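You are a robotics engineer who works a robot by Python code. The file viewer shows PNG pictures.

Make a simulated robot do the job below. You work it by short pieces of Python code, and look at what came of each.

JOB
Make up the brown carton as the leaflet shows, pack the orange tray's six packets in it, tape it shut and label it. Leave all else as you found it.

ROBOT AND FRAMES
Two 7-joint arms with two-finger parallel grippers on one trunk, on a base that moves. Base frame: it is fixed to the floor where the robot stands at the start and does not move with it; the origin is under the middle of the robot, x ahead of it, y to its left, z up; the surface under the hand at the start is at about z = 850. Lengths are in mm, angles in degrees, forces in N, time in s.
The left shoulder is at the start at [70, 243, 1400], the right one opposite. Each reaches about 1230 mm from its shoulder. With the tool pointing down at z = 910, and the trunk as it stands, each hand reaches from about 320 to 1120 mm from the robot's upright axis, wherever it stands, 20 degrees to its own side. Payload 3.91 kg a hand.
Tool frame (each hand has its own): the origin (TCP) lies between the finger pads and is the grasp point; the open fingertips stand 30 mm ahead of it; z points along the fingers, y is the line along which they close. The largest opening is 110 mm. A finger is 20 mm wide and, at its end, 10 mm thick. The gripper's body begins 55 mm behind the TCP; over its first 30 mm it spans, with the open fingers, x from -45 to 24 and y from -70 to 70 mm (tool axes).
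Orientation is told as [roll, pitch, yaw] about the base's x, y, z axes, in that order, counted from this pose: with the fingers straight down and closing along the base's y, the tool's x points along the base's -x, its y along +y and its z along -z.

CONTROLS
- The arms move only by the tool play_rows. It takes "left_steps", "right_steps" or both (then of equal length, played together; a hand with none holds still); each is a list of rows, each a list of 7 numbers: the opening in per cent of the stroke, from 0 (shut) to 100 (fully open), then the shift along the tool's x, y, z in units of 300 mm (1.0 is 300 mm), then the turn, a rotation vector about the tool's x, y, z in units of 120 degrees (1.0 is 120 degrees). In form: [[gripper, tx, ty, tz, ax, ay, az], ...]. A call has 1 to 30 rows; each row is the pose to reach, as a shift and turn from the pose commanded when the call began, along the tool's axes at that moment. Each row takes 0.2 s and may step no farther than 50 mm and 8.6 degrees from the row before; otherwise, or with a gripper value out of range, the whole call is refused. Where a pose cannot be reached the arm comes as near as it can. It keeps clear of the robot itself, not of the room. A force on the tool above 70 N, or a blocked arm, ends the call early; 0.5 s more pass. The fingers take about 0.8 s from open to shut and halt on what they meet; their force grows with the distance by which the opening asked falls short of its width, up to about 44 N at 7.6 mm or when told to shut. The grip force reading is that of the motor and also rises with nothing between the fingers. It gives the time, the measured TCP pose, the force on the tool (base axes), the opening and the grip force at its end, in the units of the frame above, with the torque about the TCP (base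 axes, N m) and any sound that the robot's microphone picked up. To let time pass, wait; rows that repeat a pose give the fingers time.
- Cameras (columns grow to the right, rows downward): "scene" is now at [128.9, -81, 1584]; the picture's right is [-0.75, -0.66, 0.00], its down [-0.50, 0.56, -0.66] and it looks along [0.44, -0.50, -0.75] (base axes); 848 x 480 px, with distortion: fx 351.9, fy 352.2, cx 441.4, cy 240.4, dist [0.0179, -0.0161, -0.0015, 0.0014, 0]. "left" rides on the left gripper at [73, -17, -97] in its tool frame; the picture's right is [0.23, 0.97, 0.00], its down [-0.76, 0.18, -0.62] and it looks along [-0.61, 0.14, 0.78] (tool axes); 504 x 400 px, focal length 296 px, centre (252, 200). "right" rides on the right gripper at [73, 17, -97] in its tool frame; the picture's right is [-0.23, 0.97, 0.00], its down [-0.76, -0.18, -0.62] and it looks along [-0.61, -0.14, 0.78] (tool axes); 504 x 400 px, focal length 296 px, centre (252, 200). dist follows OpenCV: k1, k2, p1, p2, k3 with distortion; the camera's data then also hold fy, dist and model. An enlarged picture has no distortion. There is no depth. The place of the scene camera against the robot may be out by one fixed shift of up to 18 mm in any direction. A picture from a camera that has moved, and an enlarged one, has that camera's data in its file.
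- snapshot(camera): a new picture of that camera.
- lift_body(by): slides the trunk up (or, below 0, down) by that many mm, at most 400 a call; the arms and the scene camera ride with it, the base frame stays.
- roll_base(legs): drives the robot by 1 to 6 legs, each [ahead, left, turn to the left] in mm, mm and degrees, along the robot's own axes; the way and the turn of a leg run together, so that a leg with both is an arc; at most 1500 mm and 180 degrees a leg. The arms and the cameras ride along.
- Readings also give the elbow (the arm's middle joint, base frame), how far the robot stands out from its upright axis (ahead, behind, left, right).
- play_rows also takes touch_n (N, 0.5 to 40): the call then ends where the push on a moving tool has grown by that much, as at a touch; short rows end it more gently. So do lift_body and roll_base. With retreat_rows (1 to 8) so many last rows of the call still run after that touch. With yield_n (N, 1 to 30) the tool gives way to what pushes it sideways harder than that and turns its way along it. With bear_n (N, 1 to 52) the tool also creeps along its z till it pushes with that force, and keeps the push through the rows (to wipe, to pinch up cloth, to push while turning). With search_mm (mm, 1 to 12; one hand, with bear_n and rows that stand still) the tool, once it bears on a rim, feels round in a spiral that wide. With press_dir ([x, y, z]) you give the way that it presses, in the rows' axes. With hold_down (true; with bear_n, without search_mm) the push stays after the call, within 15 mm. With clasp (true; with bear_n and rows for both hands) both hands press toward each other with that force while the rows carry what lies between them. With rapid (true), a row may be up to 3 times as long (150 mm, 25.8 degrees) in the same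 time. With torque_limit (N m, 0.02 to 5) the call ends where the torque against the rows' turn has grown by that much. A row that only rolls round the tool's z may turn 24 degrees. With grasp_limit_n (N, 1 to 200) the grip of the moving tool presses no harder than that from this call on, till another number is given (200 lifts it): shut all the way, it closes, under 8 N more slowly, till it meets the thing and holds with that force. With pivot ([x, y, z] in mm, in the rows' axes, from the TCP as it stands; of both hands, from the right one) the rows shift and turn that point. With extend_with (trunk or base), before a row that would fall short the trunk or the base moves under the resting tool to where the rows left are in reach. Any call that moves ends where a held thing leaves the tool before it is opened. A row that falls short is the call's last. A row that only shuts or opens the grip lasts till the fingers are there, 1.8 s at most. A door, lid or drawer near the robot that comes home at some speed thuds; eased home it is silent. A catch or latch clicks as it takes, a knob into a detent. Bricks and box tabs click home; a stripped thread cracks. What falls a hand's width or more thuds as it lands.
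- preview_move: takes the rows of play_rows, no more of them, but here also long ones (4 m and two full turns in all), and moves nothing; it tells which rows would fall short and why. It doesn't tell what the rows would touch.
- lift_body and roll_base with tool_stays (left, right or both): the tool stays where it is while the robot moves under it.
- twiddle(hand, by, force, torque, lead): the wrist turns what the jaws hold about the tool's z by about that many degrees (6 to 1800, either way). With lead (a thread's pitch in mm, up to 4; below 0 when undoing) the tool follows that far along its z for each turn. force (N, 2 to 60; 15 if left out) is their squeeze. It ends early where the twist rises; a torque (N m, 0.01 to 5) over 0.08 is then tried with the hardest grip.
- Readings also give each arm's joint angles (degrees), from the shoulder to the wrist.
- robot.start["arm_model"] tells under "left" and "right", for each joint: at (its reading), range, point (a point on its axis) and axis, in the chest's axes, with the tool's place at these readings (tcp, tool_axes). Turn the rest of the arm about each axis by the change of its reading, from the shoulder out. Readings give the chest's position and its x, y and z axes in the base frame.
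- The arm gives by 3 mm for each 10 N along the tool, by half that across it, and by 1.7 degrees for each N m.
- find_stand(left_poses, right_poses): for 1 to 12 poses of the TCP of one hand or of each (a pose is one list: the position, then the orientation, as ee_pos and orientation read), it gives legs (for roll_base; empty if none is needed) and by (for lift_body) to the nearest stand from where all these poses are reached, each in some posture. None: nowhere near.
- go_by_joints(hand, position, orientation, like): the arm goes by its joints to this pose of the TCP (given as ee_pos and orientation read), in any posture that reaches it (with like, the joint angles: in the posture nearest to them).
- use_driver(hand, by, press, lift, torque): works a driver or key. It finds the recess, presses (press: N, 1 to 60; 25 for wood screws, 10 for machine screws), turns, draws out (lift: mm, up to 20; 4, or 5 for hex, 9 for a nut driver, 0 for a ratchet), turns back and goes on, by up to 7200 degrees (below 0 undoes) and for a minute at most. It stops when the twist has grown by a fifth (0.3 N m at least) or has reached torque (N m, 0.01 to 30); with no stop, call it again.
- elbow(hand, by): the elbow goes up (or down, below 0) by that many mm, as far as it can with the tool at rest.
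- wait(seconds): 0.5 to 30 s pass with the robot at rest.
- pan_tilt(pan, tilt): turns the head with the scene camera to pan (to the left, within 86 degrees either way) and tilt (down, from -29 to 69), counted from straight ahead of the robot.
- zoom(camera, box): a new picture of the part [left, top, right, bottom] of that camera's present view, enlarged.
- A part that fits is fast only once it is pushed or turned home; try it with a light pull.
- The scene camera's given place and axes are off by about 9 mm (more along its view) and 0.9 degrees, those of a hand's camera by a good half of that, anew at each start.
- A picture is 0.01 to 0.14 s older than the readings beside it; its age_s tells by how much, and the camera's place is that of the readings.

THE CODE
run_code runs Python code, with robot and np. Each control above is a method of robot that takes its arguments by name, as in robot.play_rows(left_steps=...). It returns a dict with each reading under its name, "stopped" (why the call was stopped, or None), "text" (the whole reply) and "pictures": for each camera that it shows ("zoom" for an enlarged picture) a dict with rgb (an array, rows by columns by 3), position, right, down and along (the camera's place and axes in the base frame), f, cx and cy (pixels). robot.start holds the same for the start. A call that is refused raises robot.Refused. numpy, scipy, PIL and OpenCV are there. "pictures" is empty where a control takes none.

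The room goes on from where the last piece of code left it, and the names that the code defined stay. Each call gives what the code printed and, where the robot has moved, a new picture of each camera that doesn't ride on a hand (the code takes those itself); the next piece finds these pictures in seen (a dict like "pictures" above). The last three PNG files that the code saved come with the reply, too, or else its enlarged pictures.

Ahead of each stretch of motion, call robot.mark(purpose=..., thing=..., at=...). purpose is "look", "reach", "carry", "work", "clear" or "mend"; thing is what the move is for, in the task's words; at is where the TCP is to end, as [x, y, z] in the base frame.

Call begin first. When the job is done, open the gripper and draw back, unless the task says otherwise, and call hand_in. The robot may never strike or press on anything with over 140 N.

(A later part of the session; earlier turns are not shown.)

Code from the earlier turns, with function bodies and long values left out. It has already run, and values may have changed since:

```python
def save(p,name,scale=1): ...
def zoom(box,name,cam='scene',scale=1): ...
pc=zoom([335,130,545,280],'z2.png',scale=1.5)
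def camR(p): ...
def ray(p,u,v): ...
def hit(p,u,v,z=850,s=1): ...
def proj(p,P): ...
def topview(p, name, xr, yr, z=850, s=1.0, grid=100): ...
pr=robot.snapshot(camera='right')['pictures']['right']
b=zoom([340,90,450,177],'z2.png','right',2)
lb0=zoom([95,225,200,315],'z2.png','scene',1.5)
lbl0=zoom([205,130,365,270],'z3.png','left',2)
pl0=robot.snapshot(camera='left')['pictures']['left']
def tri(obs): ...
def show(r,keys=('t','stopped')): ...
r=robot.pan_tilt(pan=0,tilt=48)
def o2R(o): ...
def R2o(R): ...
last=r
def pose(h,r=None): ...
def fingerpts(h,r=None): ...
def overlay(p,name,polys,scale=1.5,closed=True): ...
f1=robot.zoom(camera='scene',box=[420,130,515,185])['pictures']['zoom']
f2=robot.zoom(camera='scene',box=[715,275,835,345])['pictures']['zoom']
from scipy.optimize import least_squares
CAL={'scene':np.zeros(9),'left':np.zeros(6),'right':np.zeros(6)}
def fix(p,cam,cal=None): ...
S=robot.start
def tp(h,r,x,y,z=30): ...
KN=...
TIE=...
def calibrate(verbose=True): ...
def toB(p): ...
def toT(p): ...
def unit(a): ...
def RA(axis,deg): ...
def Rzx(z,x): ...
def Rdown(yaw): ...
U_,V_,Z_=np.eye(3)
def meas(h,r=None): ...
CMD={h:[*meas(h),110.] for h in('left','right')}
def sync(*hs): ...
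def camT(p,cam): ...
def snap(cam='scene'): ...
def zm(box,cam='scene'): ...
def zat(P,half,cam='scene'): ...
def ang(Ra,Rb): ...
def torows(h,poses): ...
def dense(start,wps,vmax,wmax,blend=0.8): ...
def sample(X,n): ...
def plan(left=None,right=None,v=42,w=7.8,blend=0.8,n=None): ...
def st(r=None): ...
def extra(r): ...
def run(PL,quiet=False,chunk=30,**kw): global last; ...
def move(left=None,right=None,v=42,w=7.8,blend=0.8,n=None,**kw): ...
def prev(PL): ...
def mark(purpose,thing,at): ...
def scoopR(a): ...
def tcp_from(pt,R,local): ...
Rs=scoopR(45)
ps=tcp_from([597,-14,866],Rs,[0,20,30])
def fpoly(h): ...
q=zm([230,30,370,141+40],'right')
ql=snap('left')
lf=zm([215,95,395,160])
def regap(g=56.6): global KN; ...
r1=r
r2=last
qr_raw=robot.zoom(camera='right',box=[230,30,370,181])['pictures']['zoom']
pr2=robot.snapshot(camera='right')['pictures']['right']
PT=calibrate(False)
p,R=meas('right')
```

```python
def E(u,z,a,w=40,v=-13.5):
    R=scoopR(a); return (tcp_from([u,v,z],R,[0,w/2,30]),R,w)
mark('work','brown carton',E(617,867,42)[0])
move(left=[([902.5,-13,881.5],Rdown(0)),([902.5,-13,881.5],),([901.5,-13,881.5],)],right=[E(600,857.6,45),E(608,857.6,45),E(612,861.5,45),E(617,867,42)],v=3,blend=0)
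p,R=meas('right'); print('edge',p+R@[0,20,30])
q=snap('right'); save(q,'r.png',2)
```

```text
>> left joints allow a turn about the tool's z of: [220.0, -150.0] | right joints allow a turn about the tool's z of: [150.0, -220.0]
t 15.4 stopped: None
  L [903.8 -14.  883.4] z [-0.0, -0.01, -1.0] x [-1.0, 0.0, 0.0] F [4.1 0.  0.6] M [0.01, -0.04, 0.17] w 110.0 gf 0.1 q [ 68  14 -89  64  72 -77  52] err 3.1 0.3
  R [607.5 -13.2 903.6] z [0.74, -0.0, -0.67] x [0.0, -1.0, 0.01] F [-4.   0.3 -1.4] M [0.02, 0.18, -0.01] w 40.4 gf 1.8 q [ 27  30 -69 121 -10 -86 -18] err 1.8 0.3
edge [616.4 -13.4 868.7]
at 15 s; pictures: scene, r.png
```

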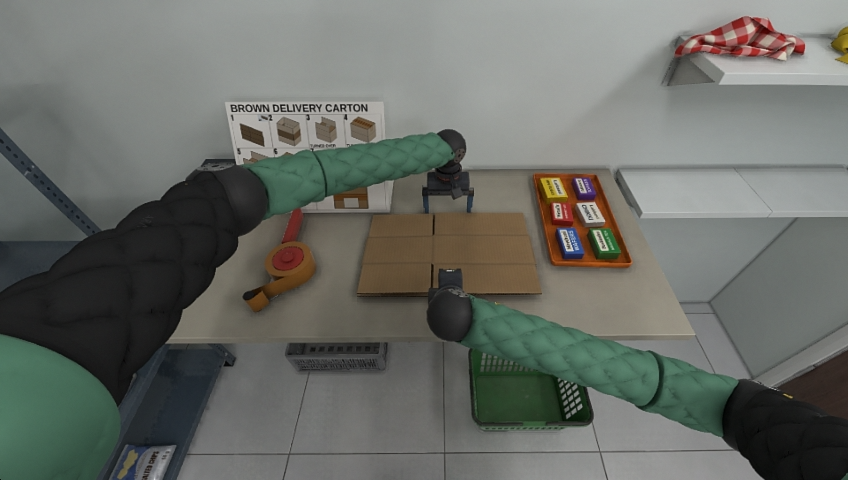

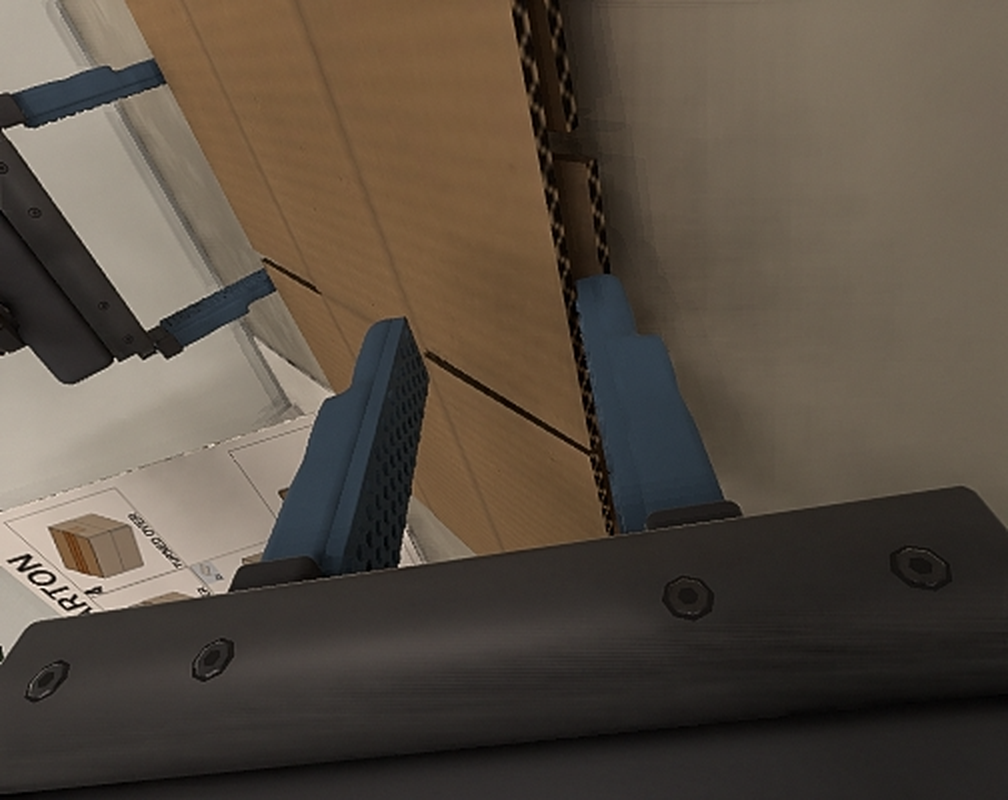

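```python
q=zm([260,110,350,181],'right'); overlay(q,'r.png',fpoly('right'),2)
save(zm([345,200,555,310]),'z1.png',1.5)
```

```text
at 15 s; pictures: r.png, z1.png
```

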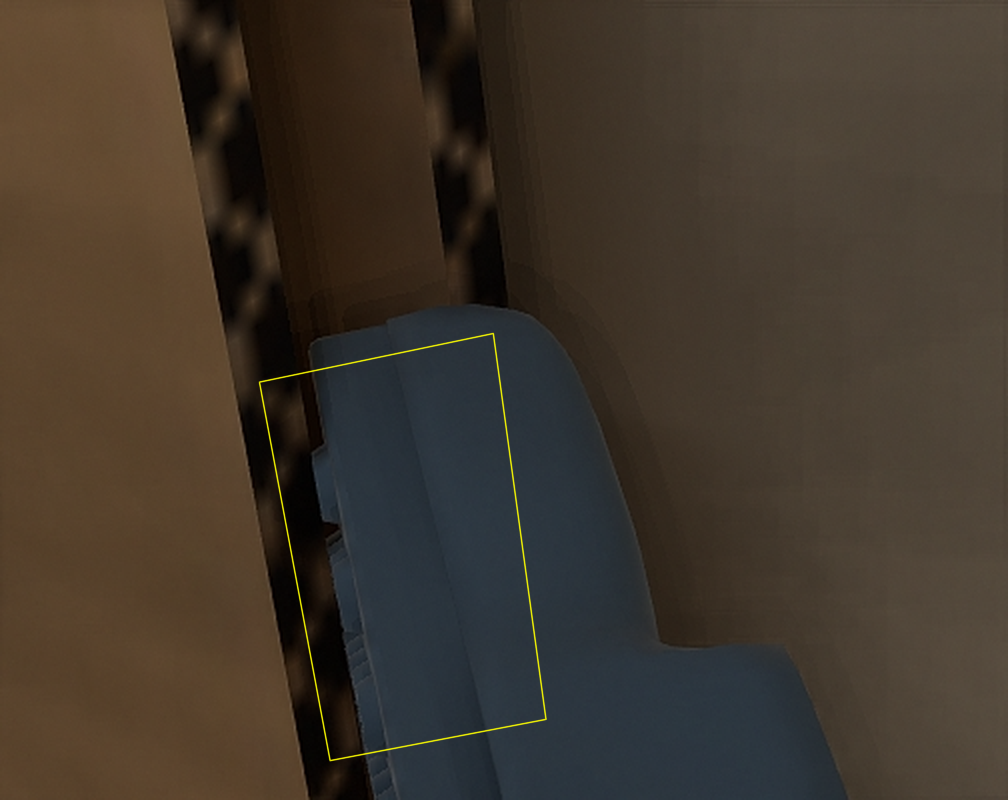

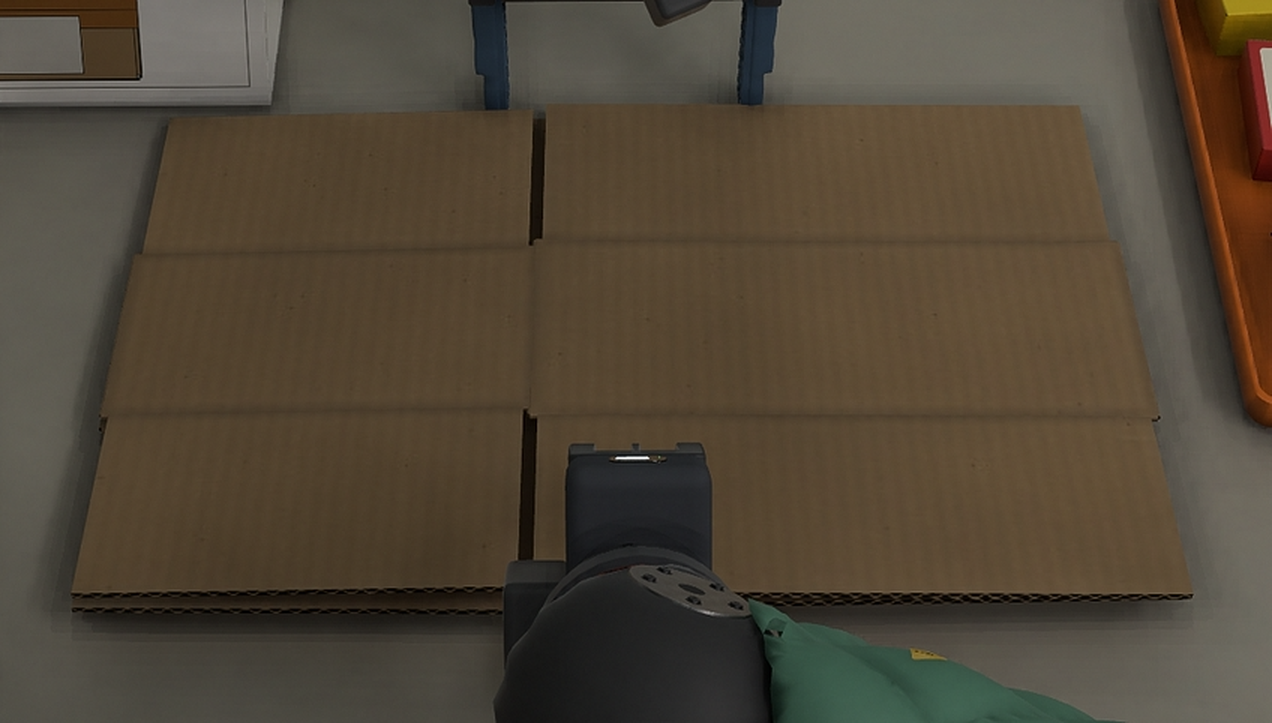

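```python
mark('work','brown carton',E(615,880,28)[0])
move(right=[E(615,880,28)],v=6,w=3,blend=0)
p,R=meas('right'); print('edge',p+R@[0,20,30])
q=snap('right'); save(q,'r.png',2)
q=zm([260,110,350,181],'right'); overlay(q,'r2.png',fpoly('right'),2)
```

```text
>> right joints allow a turn about the tool's z of: [170.0, -230.0]
t 16.8 stopped: None
  L [903.1 -14.1 883.7] z [0.0, -0.0, -1.0] x [-1.0, -0.0, 0.0] F [ 4.  -0.   1.1] M [0.07, -0.03, 0.19] w 110.0 gf 0.0 q [ 68  15 -89  65  72 -77  52] err 2.9 0.2
  R [597.6 -12.9 914.1] z [0.88, -0.0, -0.47] x [-0.0, -1.0, 0.01] F [-2.8  1.  -0.8] M [0.06, 0.11, 0.01] w 40.2 gf 0.7 q [ 25  31 -72 122 -27 -82 -13] err 2.4 0.4
edge [614.7 -13.2 882.3]
at 17 s; pictures: scene, r.png, r2.png
```

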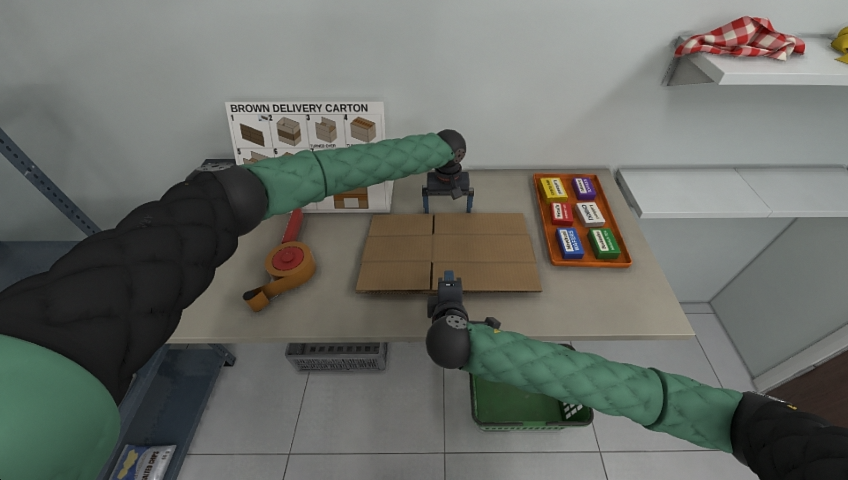

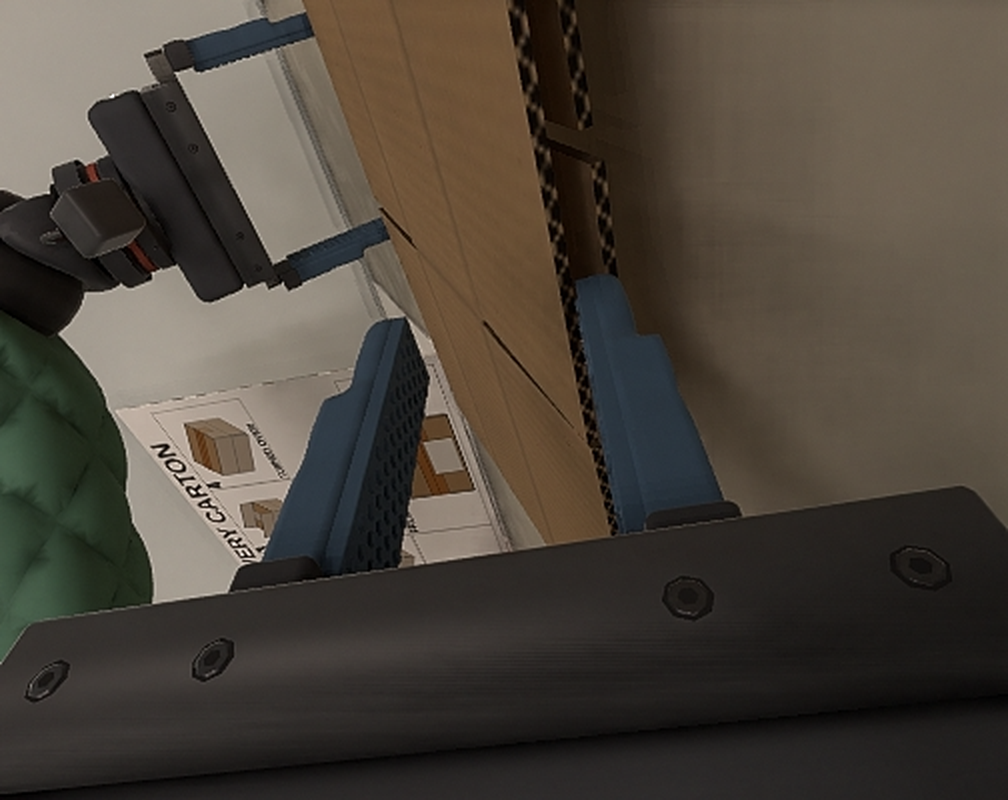

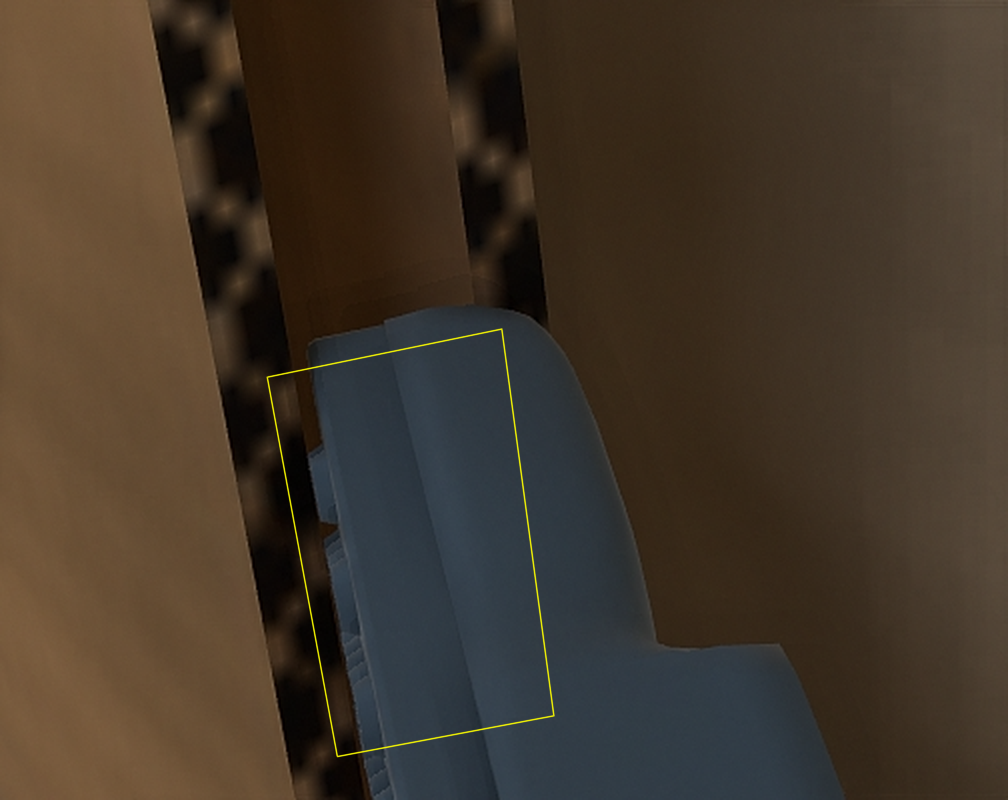

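```python
move(right=[E(612.8,886,24)],v=3,w=2,blend=0)
p,R=meas('right'); print('edge',p+R@[0,20,30])
q=zm([260,110,350,181],'right'); overlay(q,'r2.png',fpoly('right'),2)
```

```text
>> right joints allow a turn about the tool's z of: [180.0, -230.0]
t 17.7 stopped: None
  L [901.4 -14.6 883.9] z [-0.0, -0.01, -1.0] x [-1.0, 0.0, 0.0] F [ 2.7 -0.8  1.3] M [0.07, -0.0, 0.11] w 110.0 gf 0.1 q [ 68  15 -89  65  72 -77  52] err 2.9 0.3
  R [592.9 -13.5 916.7] z [0.91, -0.01, -0.41] x [-0.0, -1.0, 0.01] F [-0.1  0.7 -0.5] M [0.01, 0.01, 0.01] w 39.8 gf 0.8 q [ 25  32 -73 122 -32 -82 -12] err 0.7 0.5
edge [612.2 -13.8 886.3]
at 18 s; pictures: scene, r2.png
```

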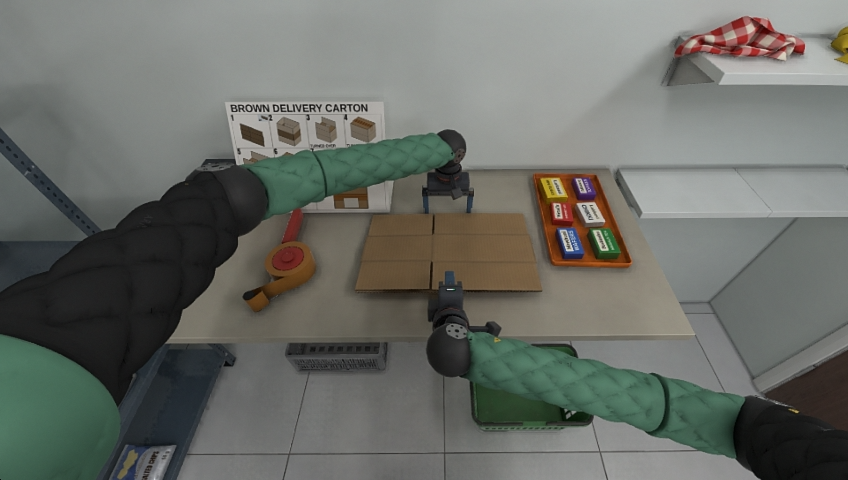

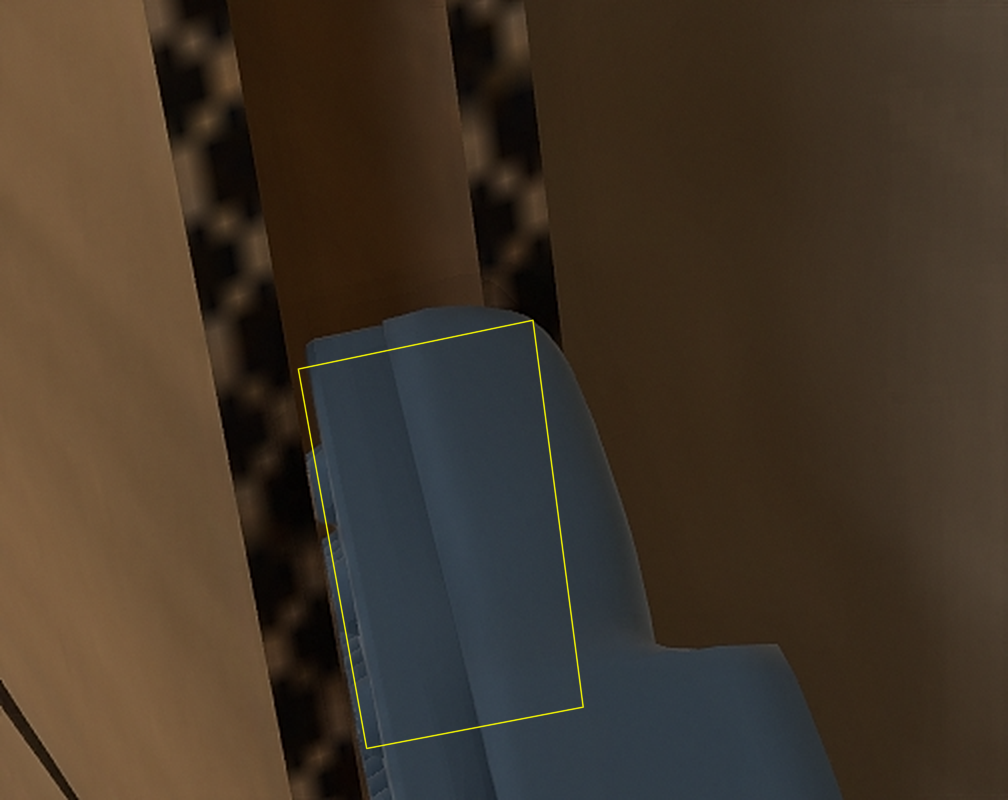

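```python
mark('work','brown carton',[770,-14,897])
move(left=[([905,-14,905],),([880,-14,930],),([785,-14,930],),([770,-14,913],)],v=35,quiet=True)
move(left=[([770,-14,898],)],v=4,blend=0)
q=snap('right'); save(q,'r.png',2)
q=zm([260,110,350,181],'right'); overlay(q,'r2.png',fpoly('right'),2)
```

```text
>> left joints allow a turn about the tool's z of: [240.0, -110.0]
  >> left joints allow a turn about the tool's z of: [240.0, -110.0]
t 20.5 stopped: None
  L [770.2 -15.5 900.3] z [0.0, 0.0, -1.0] x [-1.0, 0.0, 0.0] F [-1.2  1.1  5.5] M [0.2, 0.09, 0.08] w 110.0 gf 0.0 q [ 67  23 -91  88  68 -80  67] err 2.7 0.2
  R [593.2 -13.  916.2] z [0.91, -0.01, -0.4] x [-0.0, -1.0, 0.01] F [ 0.8 -0.7 -2.4] M [0.02, -0.05, 0.0] w 40.2 gf 1.7 q [ 25  32 -73 121 -32 -82 -11] err 0.6 0.4
at 21 s; pictures: scene, r.png, r2.png
```

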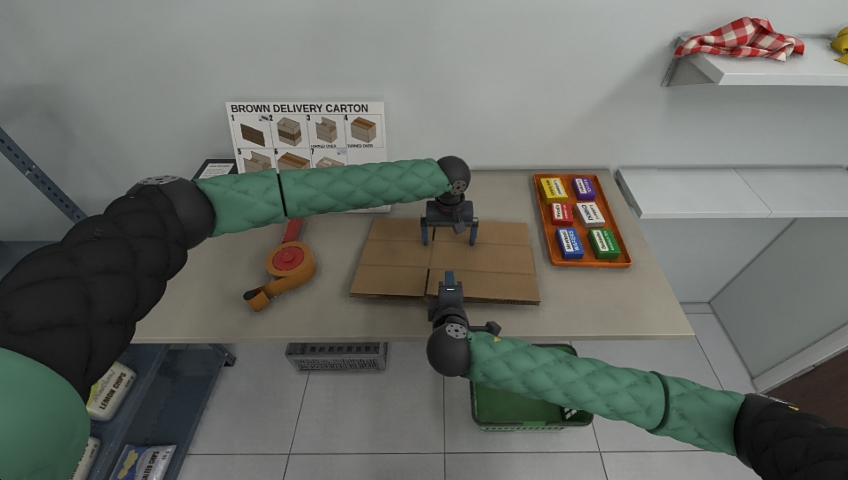

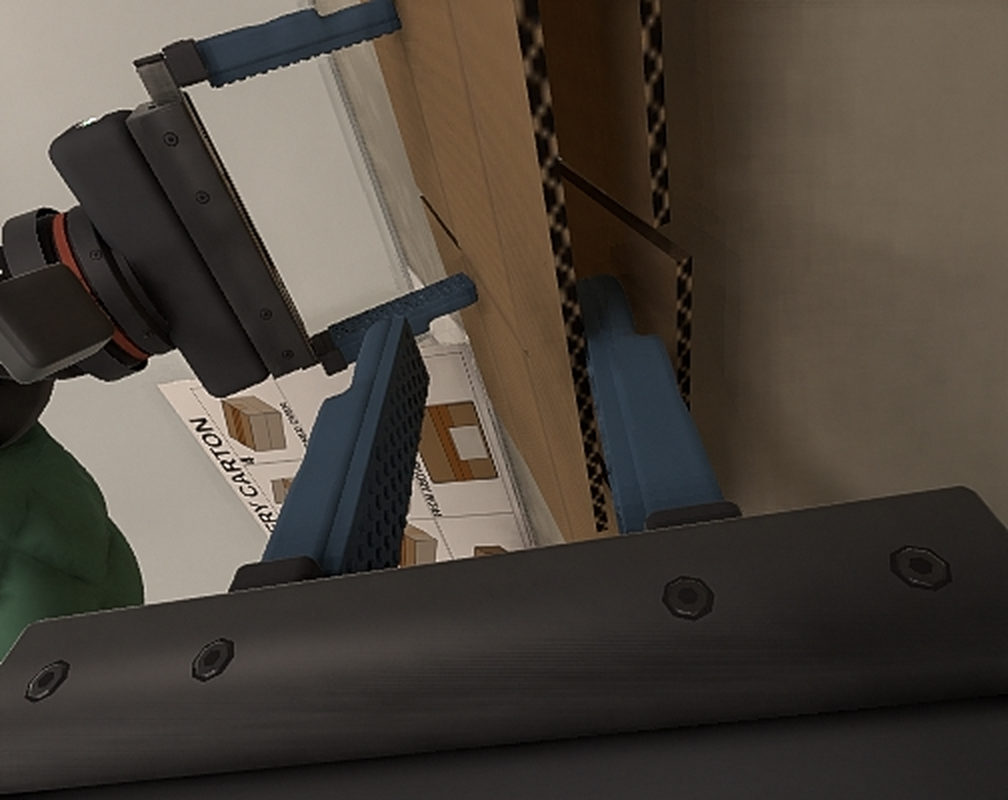

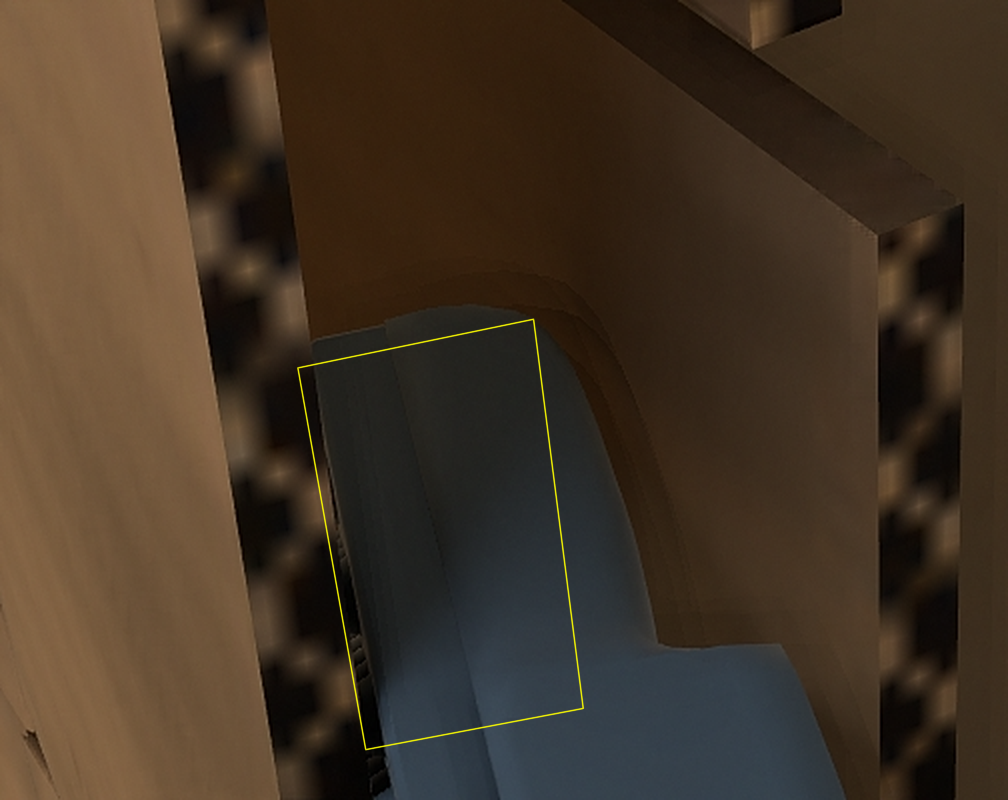

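```python
q1=zm([335,200,555,325]); save(q1,'z1.png',1.5)
qr=snap('right')
print(tri([(qr,692,258,2),(qr,692,258,2)]) if 0 else '')
for z in (853,856,860): print(z,'low corner',hit(qr,680,261,z,2))
for z in (885,888,891): print(z,'top edge',hit(qr,516,0,z,2),hit(qr,594,530,z,2))
```

```text
853 low corner [616.5 -15.2 853. ]
856 low corner [612.3 -17.8 856. ]
860 low corner [606.6 -21.4 860. ]
885 top edge [617.7 -81.1 885. ] [634.3  91.7 885. ]
888 top edge [610.8 -81.6 888. ] [626.5  81.4 888. ]
891 top edge [604.  -82.2 891. ] [618.7  71.1 891. ]
at 21 s; pictures: z1.png
```

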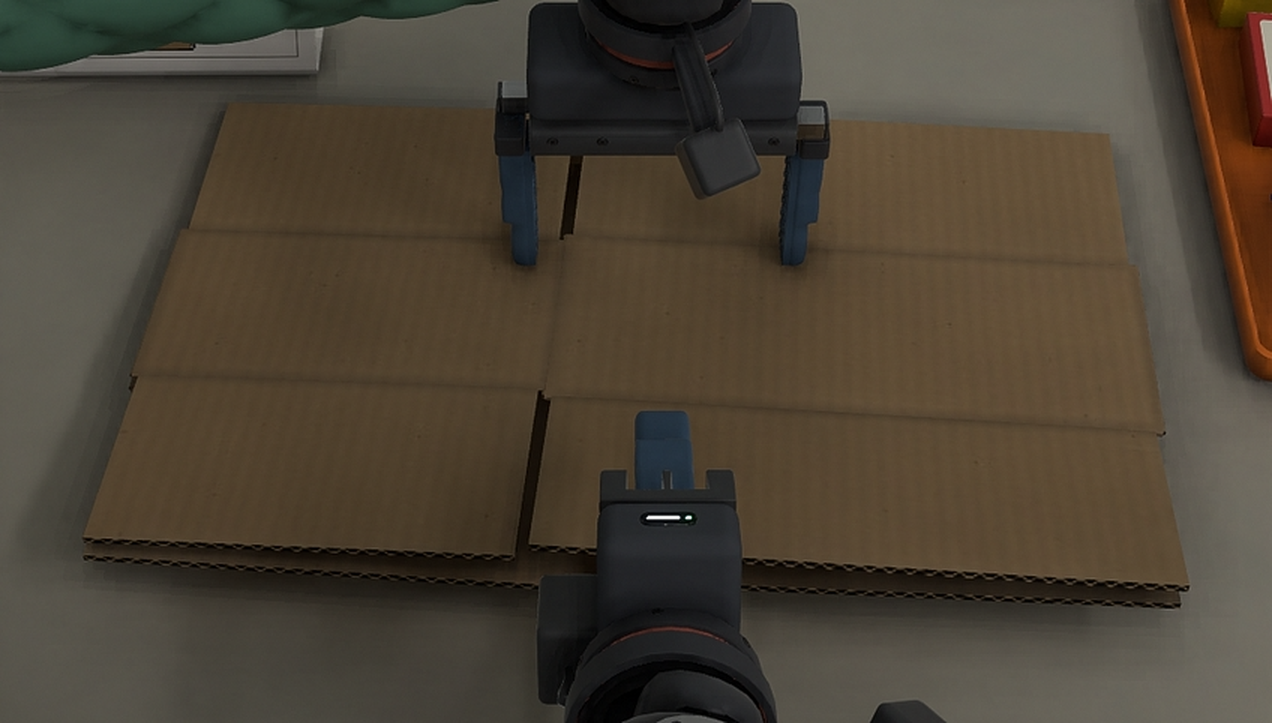

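```python
for n,uv,zs in [('farL',(228,103),(856,)),('farR',(1109,134),(860,)),('creaseNearSlot',(548,396),(868,872,876)),('creaseNearR',(1162,431),(868,872)),('creaseFarSlot',(563,235),(864,868)),('edgeSlot',(529,545),(885,890)),('edgeR',(1189,585),(885,890)),('lowL',(83,555),(860,866,870))]:
    print(n,[hit(q1,*uv,z,1.5) for z in zs])
```

```text
farL [array([879.7, 198.1, 856. ])]
farR [array([ 852.7, -236.1,  860. ])]
creaseNearSlot [array([688. ,  34.5, 868. ]), array([685. ,  34.3, 872. ]), array([682. ,  34.1, 876. ])]
creaseNearR [array([ 668.5, -227.3,  868. ]), array([ 665.6, -226. ,  872. ])]
creaseFarSlot [array([784.3,  29.5, 864. ]), array([780.7,  29.4, 868. ])]
edgeSlot [array([601.4,  39.8, 885. ]), array([598.2,  39.6, 890. ])]
edgeR [array([ 582.2, -218.9,  885. ]), array([ 579.1, -217.3,  890. ])]
lowL [array([613.3, 224.1, 860. ]), array([609.4, 222.2, 866. ]), array([606.9, 221. , 870. ])]
at 21 s; pictures: none, as the robot has not moved
```

```python
Yw=RA(Z_,-4)
def E2(u,v,z,a,w=40):
    R=Yw@scoopR(a); return (tcp_from([u,v,z],R,[0,w/2,30]),R,w)
Rg=Yw@scoopR(24); pgr=np.array([620.7,-14,897.3])
mark('reach','brown carton',pgr)
move(right=[E2(614,-13.5,896,28),E2(647,-16,879.5,28,34),E2(647,-16,882,25,16),(pgr,Rg,0),(pgr,Rg,0)],v=9,w=3,blend=0.4)
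move(right=[(pgr,Rg,0)],n=2)
q=snap('right'); save(q,'r.png',2)
```

```text
>> right joints allow a turn about the tool's z of: [180.0, -230.0]
t 22.8 stopped: None
  L [769.6 -14.1 899.9] z [-0.0, -0.0, -1.0] x [-1.0, 0.0, 0.0] F [-0.6  0.5 -0.1] M [0.08, 0.07, 0.02] w 110.0 gf 0.1 q [ 67  23 -90  88  68 -80  67] err 1.9 0.2
  R [623.4 -13.3 900.1] z [0.92, -0.07, -0.39] x [-0.07, -1.0, 0.01] F [2.1 0.7 0.6] M [0.1, -0.47, -0.03] w 2.9 gf 43.9 q [ 25  30 -72 117 -33 -82 -10] err 3.9 0.9
  >> right joints allow a turn about the tool's z of: [180.0, -230.0]
t 23.3 stopped: None
  L [769.9 -14.2 899.7] z [-0.0, -0.0, -1.0] x [-1.0, 0.0, 0.0] F [-0.3  0.2 -1. ] M [-0.03, -0.0, 0.0] w 110.0 gf 0.1 q [ 67  23 -90  88  68 -80  67] err 1.7 0.3
  R [621.  -13.4 900.2] z [0.92, -0.07, -0.39] x [-0.07, -1.0, 0.01] F [0.8 0.9 0.6] M [0.07, -0.49, 0.0] w 2.9 gf 44.0 q [ 25  30 -72 117 -33 -82 -10] err 3.0 0.9
at 23 s; pictures: scene, r.png
```

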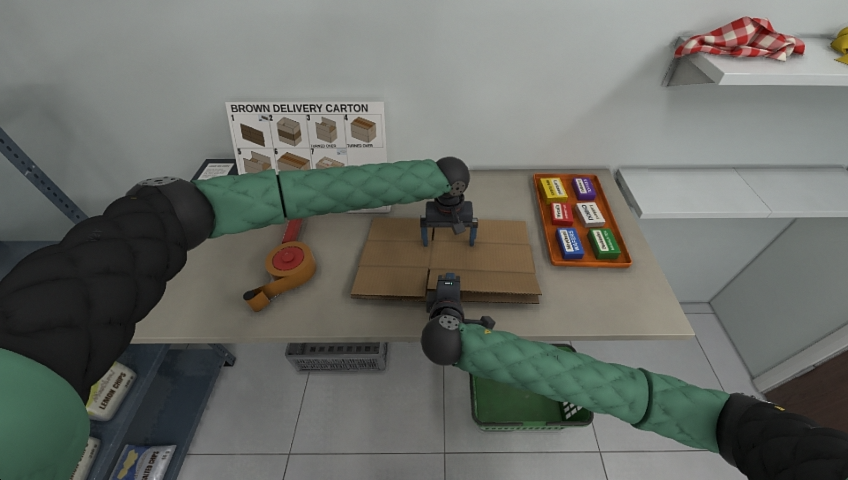

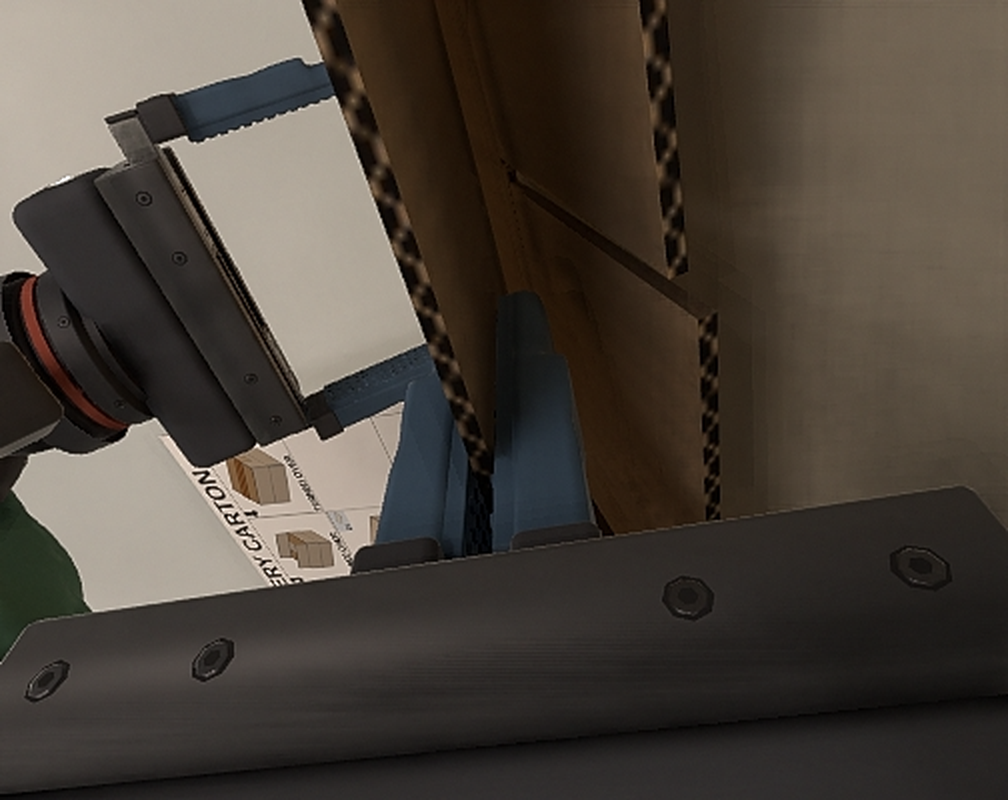

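```python
def pushR(psi,gam):
    e=np.array([np.cos(np.radians(psi)),np.sin(np.radians(psi)),0]); z=-(np.sin(np.radians(gam))*e+np.cos(np.radians(gam))*Z_)
    return Rzx(z,np.cross(Z_,e))
def cat(*PLs):
    return {h:sum([P[h] for P in PLs],[]) for h in PLs[0]}
def seq(h,start,wps,n=None,v=42,w=7.8,blend=.8):
    X=dense(start,wps,v,w,blend); return sample(X,n or int(np.ceil((len(X)-1)/20)))
def pad(P,n): return P+[P[-1]]*(n-len(P))
Lp=seq('left',CMD['left'],[([775,0,990],None,90),([830,200,1150],pushR(60,10),30),([835,235,1140],pushR(25,30),0)])
wp=[([625,-12,965],Yw@scoopR(24))]
for a_,yw in((40,-3),(55,-2),(72,-1),(90,0)):
    t=(a_-24)/66; wp.append(([625+135*t,-12+32*t,865+261*np.sin(np.radians(a_))+25*t],RA(Z_,yw)@scoopR(a_)))
Rp=[tuple(CMD['right'])]*2+seq('right',CMD['right'],wp,v=30,w=6)
n=max(len(Lp),len(Rp)); PL={'left':pad(Lp,n),'right':pad(Rp,n)}
prev(PL)
```

```text
18 rows; every row is in reach
at 23 s; pictures: scene
```

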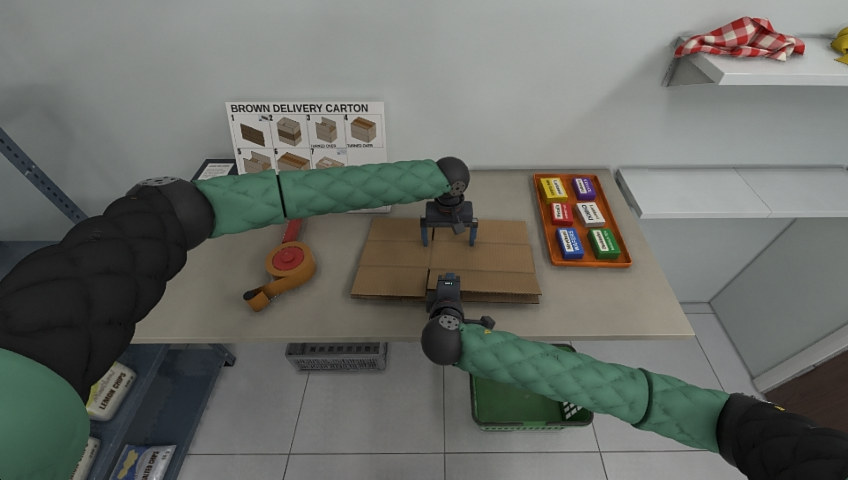

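```python
mark('carry','brown carton',Rp[-1][0])
run(PL)
q=snap('right'); save(q,'r.png',2)
q=snap('left'); save(q,'l.png',2)
```

```text
>> left joints allow a turn about the tool's z of: [150.0, -200.0] | right joints allow a turn about the tool's z of: [190.0, -150.0]
t 28.0 stopped: None
  L [ 837.3  236.8 1136.7] z [-0.45, -0.22, -0.87] x [-0.42, 0.91, -0.01] F [-0.3  0.2  0.1] M [-0.0, 0.04, 0.02] w 0.1 gf 33.9 q [  77   40  -78   80  107 -104  -22] err 4.4 0.5
  R [ 760.3   23.2 1153.6] z [0.01, -0.01, -1.0] x [-0.0, -1.0, 0.01] F [ 0.4 -0.6 -1.2] M [-0.02, 0.02, 0.02] w 2.9 gf 44.0 q [  59   18  -55  100   61 -116  -24] err 4.1 0.5
at 28 s; pictures: scene, r.png, l.png
```

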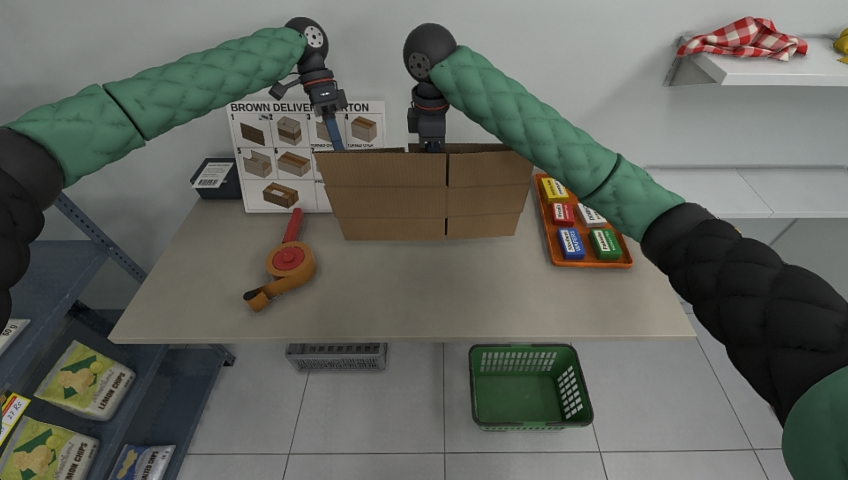

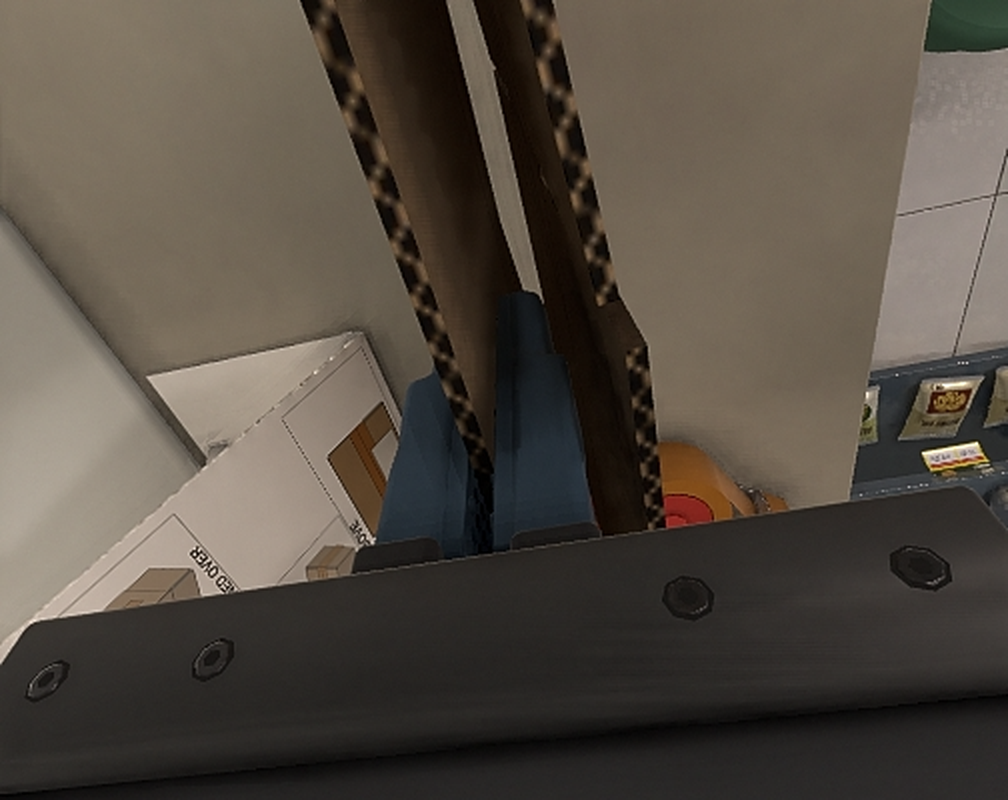

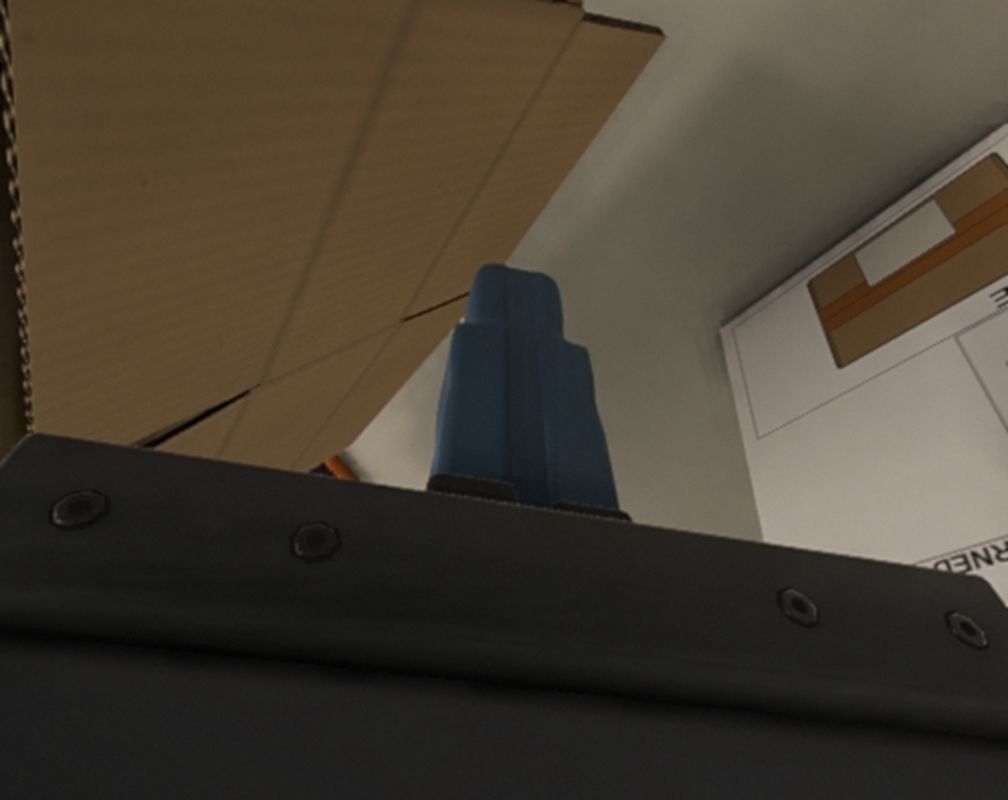

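```python
q1=zm([300,125,550,260]); save(q1,'z1.png',1.5)
ql=snap('left'); qr=snap('right')
```

```text
at 28 s; pictures: z1.png
```

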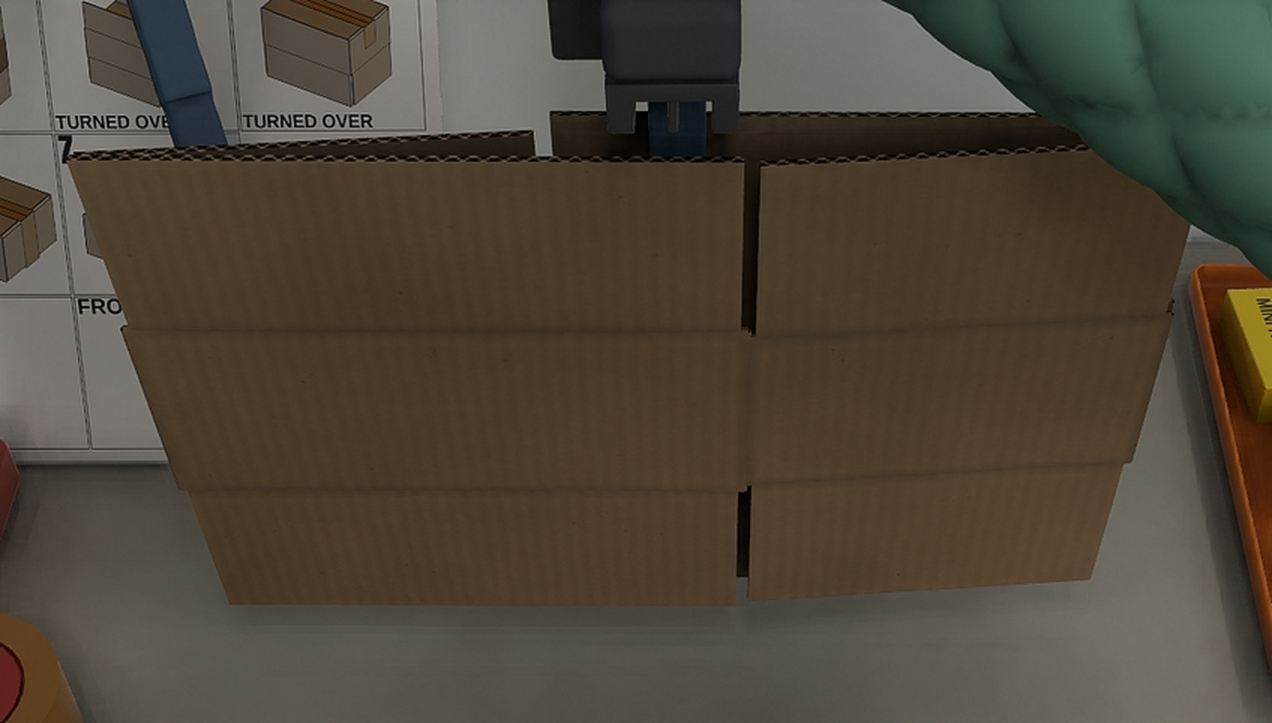

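```python
K=dict(x=760,y=75,z=1035,rx=0,ry=0,yaw=90,th=4,L=260,W=180,H=103,F=88.5)
WALLS=('BC','AB','DA','CD')
for w_ in WALLS: K['u'+w_]=0; K['d'+w_]=0
def kR(K): return RA(Z_,K['yaw'])@RA(U_,K['rx'])@RA(V_,K['ry'])
def kwall(K,w):
    t=np.radians(K['th']); B=np.zeros(3); C=np.array([-K['L'],0,0.]); A=K['W']*np.array([np.cos(t),np.sin(t),0]); D=A+C
    P,Q={'BC':(B,C),'AB':(A,B),'DA':(D,A),'CD':(C,D)}[w]; e=unit(Q-P); return P,Q,e,np.cross(Z_,e)
def kpt(K,w,s,lev,off=3.):
    # s: mm from the wall's first corner (negative: from its second); lev: 2 top flap edge,1 top crease,-1,-2 ; fractions between
    P,Q,e,o=kwall(K,w); X=P+e*s if s>=0 else Q+e*s
    h=K['H']/2+(1.5 if w in('BC','DA') else -1.5); sg=np.sign(lev) or 1
    if abs(lev)<=1: X=X+Z_*h*lev+o*off
    else:
        f=np.radians(K[('u' if sg>0 else 'd')+w]); X=X+Z_*h*sg+(abs(lev)-1)*K['F']*(Z_*sg*np.cos(f)-o*np.sin(f))+off*(o*np.cos(f)+Z_*sg*np.sin(f))
    return np.array([K['x'],K['y'],K['z']])+kR(K)@X
def kpolys(K,which=('w','u','d')):
    out=[]
    for w in WALLS:
        if 'w' in which: out.append(np.array([kpt(K,w,s,l) for s,l in((0,-1),(0,1),(-1e-3,1),(-1e-3,-1))]))
        if 'u' in which: out.append(np.array([kpt(K,w,s,l) for s,l in((3,1.001),(3,2),(-3,2),(-3,1.001))]))
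        if 'd' in which: out.append(np.array([kpt(K,w,s,l) for s,l in((3,-1.001),(3,-2),(-3,-2),(-3,-1.001))]))
    return out
def kfit(K,obs,free,extra=None):
    def f(x):
        k=dict(K); k.update(zip(free,x)); out=[]
        for p,uv,s,spec in obs:
            X=kpt(k,*spec); out.append((proj(p,X)[0]-((np.array(uv)+.5)/s-.5))/p['f']*np.linalg.norm(X-p['position']))
        if extra: out.append(np.atleast_1d(extra(k)))
        out.append(np.array([(k[n]-K[n])*(.3 if n in('L','W','H','F') else .01) for n in free]))
        return np.concatenate(out)
    o=least_squares(f,[K[n] for n in free],loss='soft_l1'); k=dict(K); k.update(zip(free,o.x))
    print({n:round(k[n],1) for n in free}); print('res',np.round(o.fun[:2*len(obs)],1)); return k
obs=[(q1,(69,160),1.5,('DA',-3,2)),(q1,(744,162),1.5,('DA',3,2)),(q1,(761,167),1.5,('CD',-3,2)),(q1,(121,329),1.5,('DA',-.01,1)),(q1,(178,489),1.5,('DA',-.01,-1)),
(q1,(229,604),1.5,('DA',-3,-2)),(q1,(736,606),1.5,('DA',3,-2)),(q1,(748,601),1.5,('CD',-3,-2)),(q1,(1091,580),1.5,('CD',3,-2)),(q1,(1131,462),1.5,('CD',0,-1)),(q1,(551,111),1.5,('BC',3,2)),(q1,(532,130),1.5,('AB',-3,2)),
(ql,(665,37),2,('AB',3,-2)),(ql,(583,17),2,('AB',3,-1)),(ql,(404,320),2,('AB',-3,-1)),(ql,(249,391),2,('AB',-3,1)),(qr,(648,347),2,('DA',3,2)),(qr,(617,303),2,('CD',-3,2))]
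K=kfit(K,obs,['x','y','z','rx','ry','yaw','th','L','W','H','F','uBC'])
overlay(q1,'z1.png',kpolys(K)); overlay(ql,'l.png',kpolys(K),2)
```

```text
{'x': np.float64(763.0), 'y': np.float64(76.0), 'z': np.float64(1038.4), 'rx': np.float64(-5.0), 'ry': np.float64(-0.3), 'yaw': np.float64(89.9), 'th': np.float64(5.1), 'L': np.float64(260.2), 'W': np.float64(180.4), 'H': np.float64(101.8), 'F': np.float64(88.3), 'uBC': np.float64(-5.2)}
res [-0.9 -0.4  0.6 -0.1  0.3  0.3  0.  -0.6  1.4  0.7 -0.2 -0.2 -0.1 -0.4  0.2  0.1  0.2 -1.1 -0.3  0.5  0.2  0.   0.9 -0.1 -0.2 -1.4  0.1  1.1 -0.1 -0.1  3.2
 -3.3 -0.4  0.6  2.7  0.4]
at 28 s; pictures: z1.png, l.png
```

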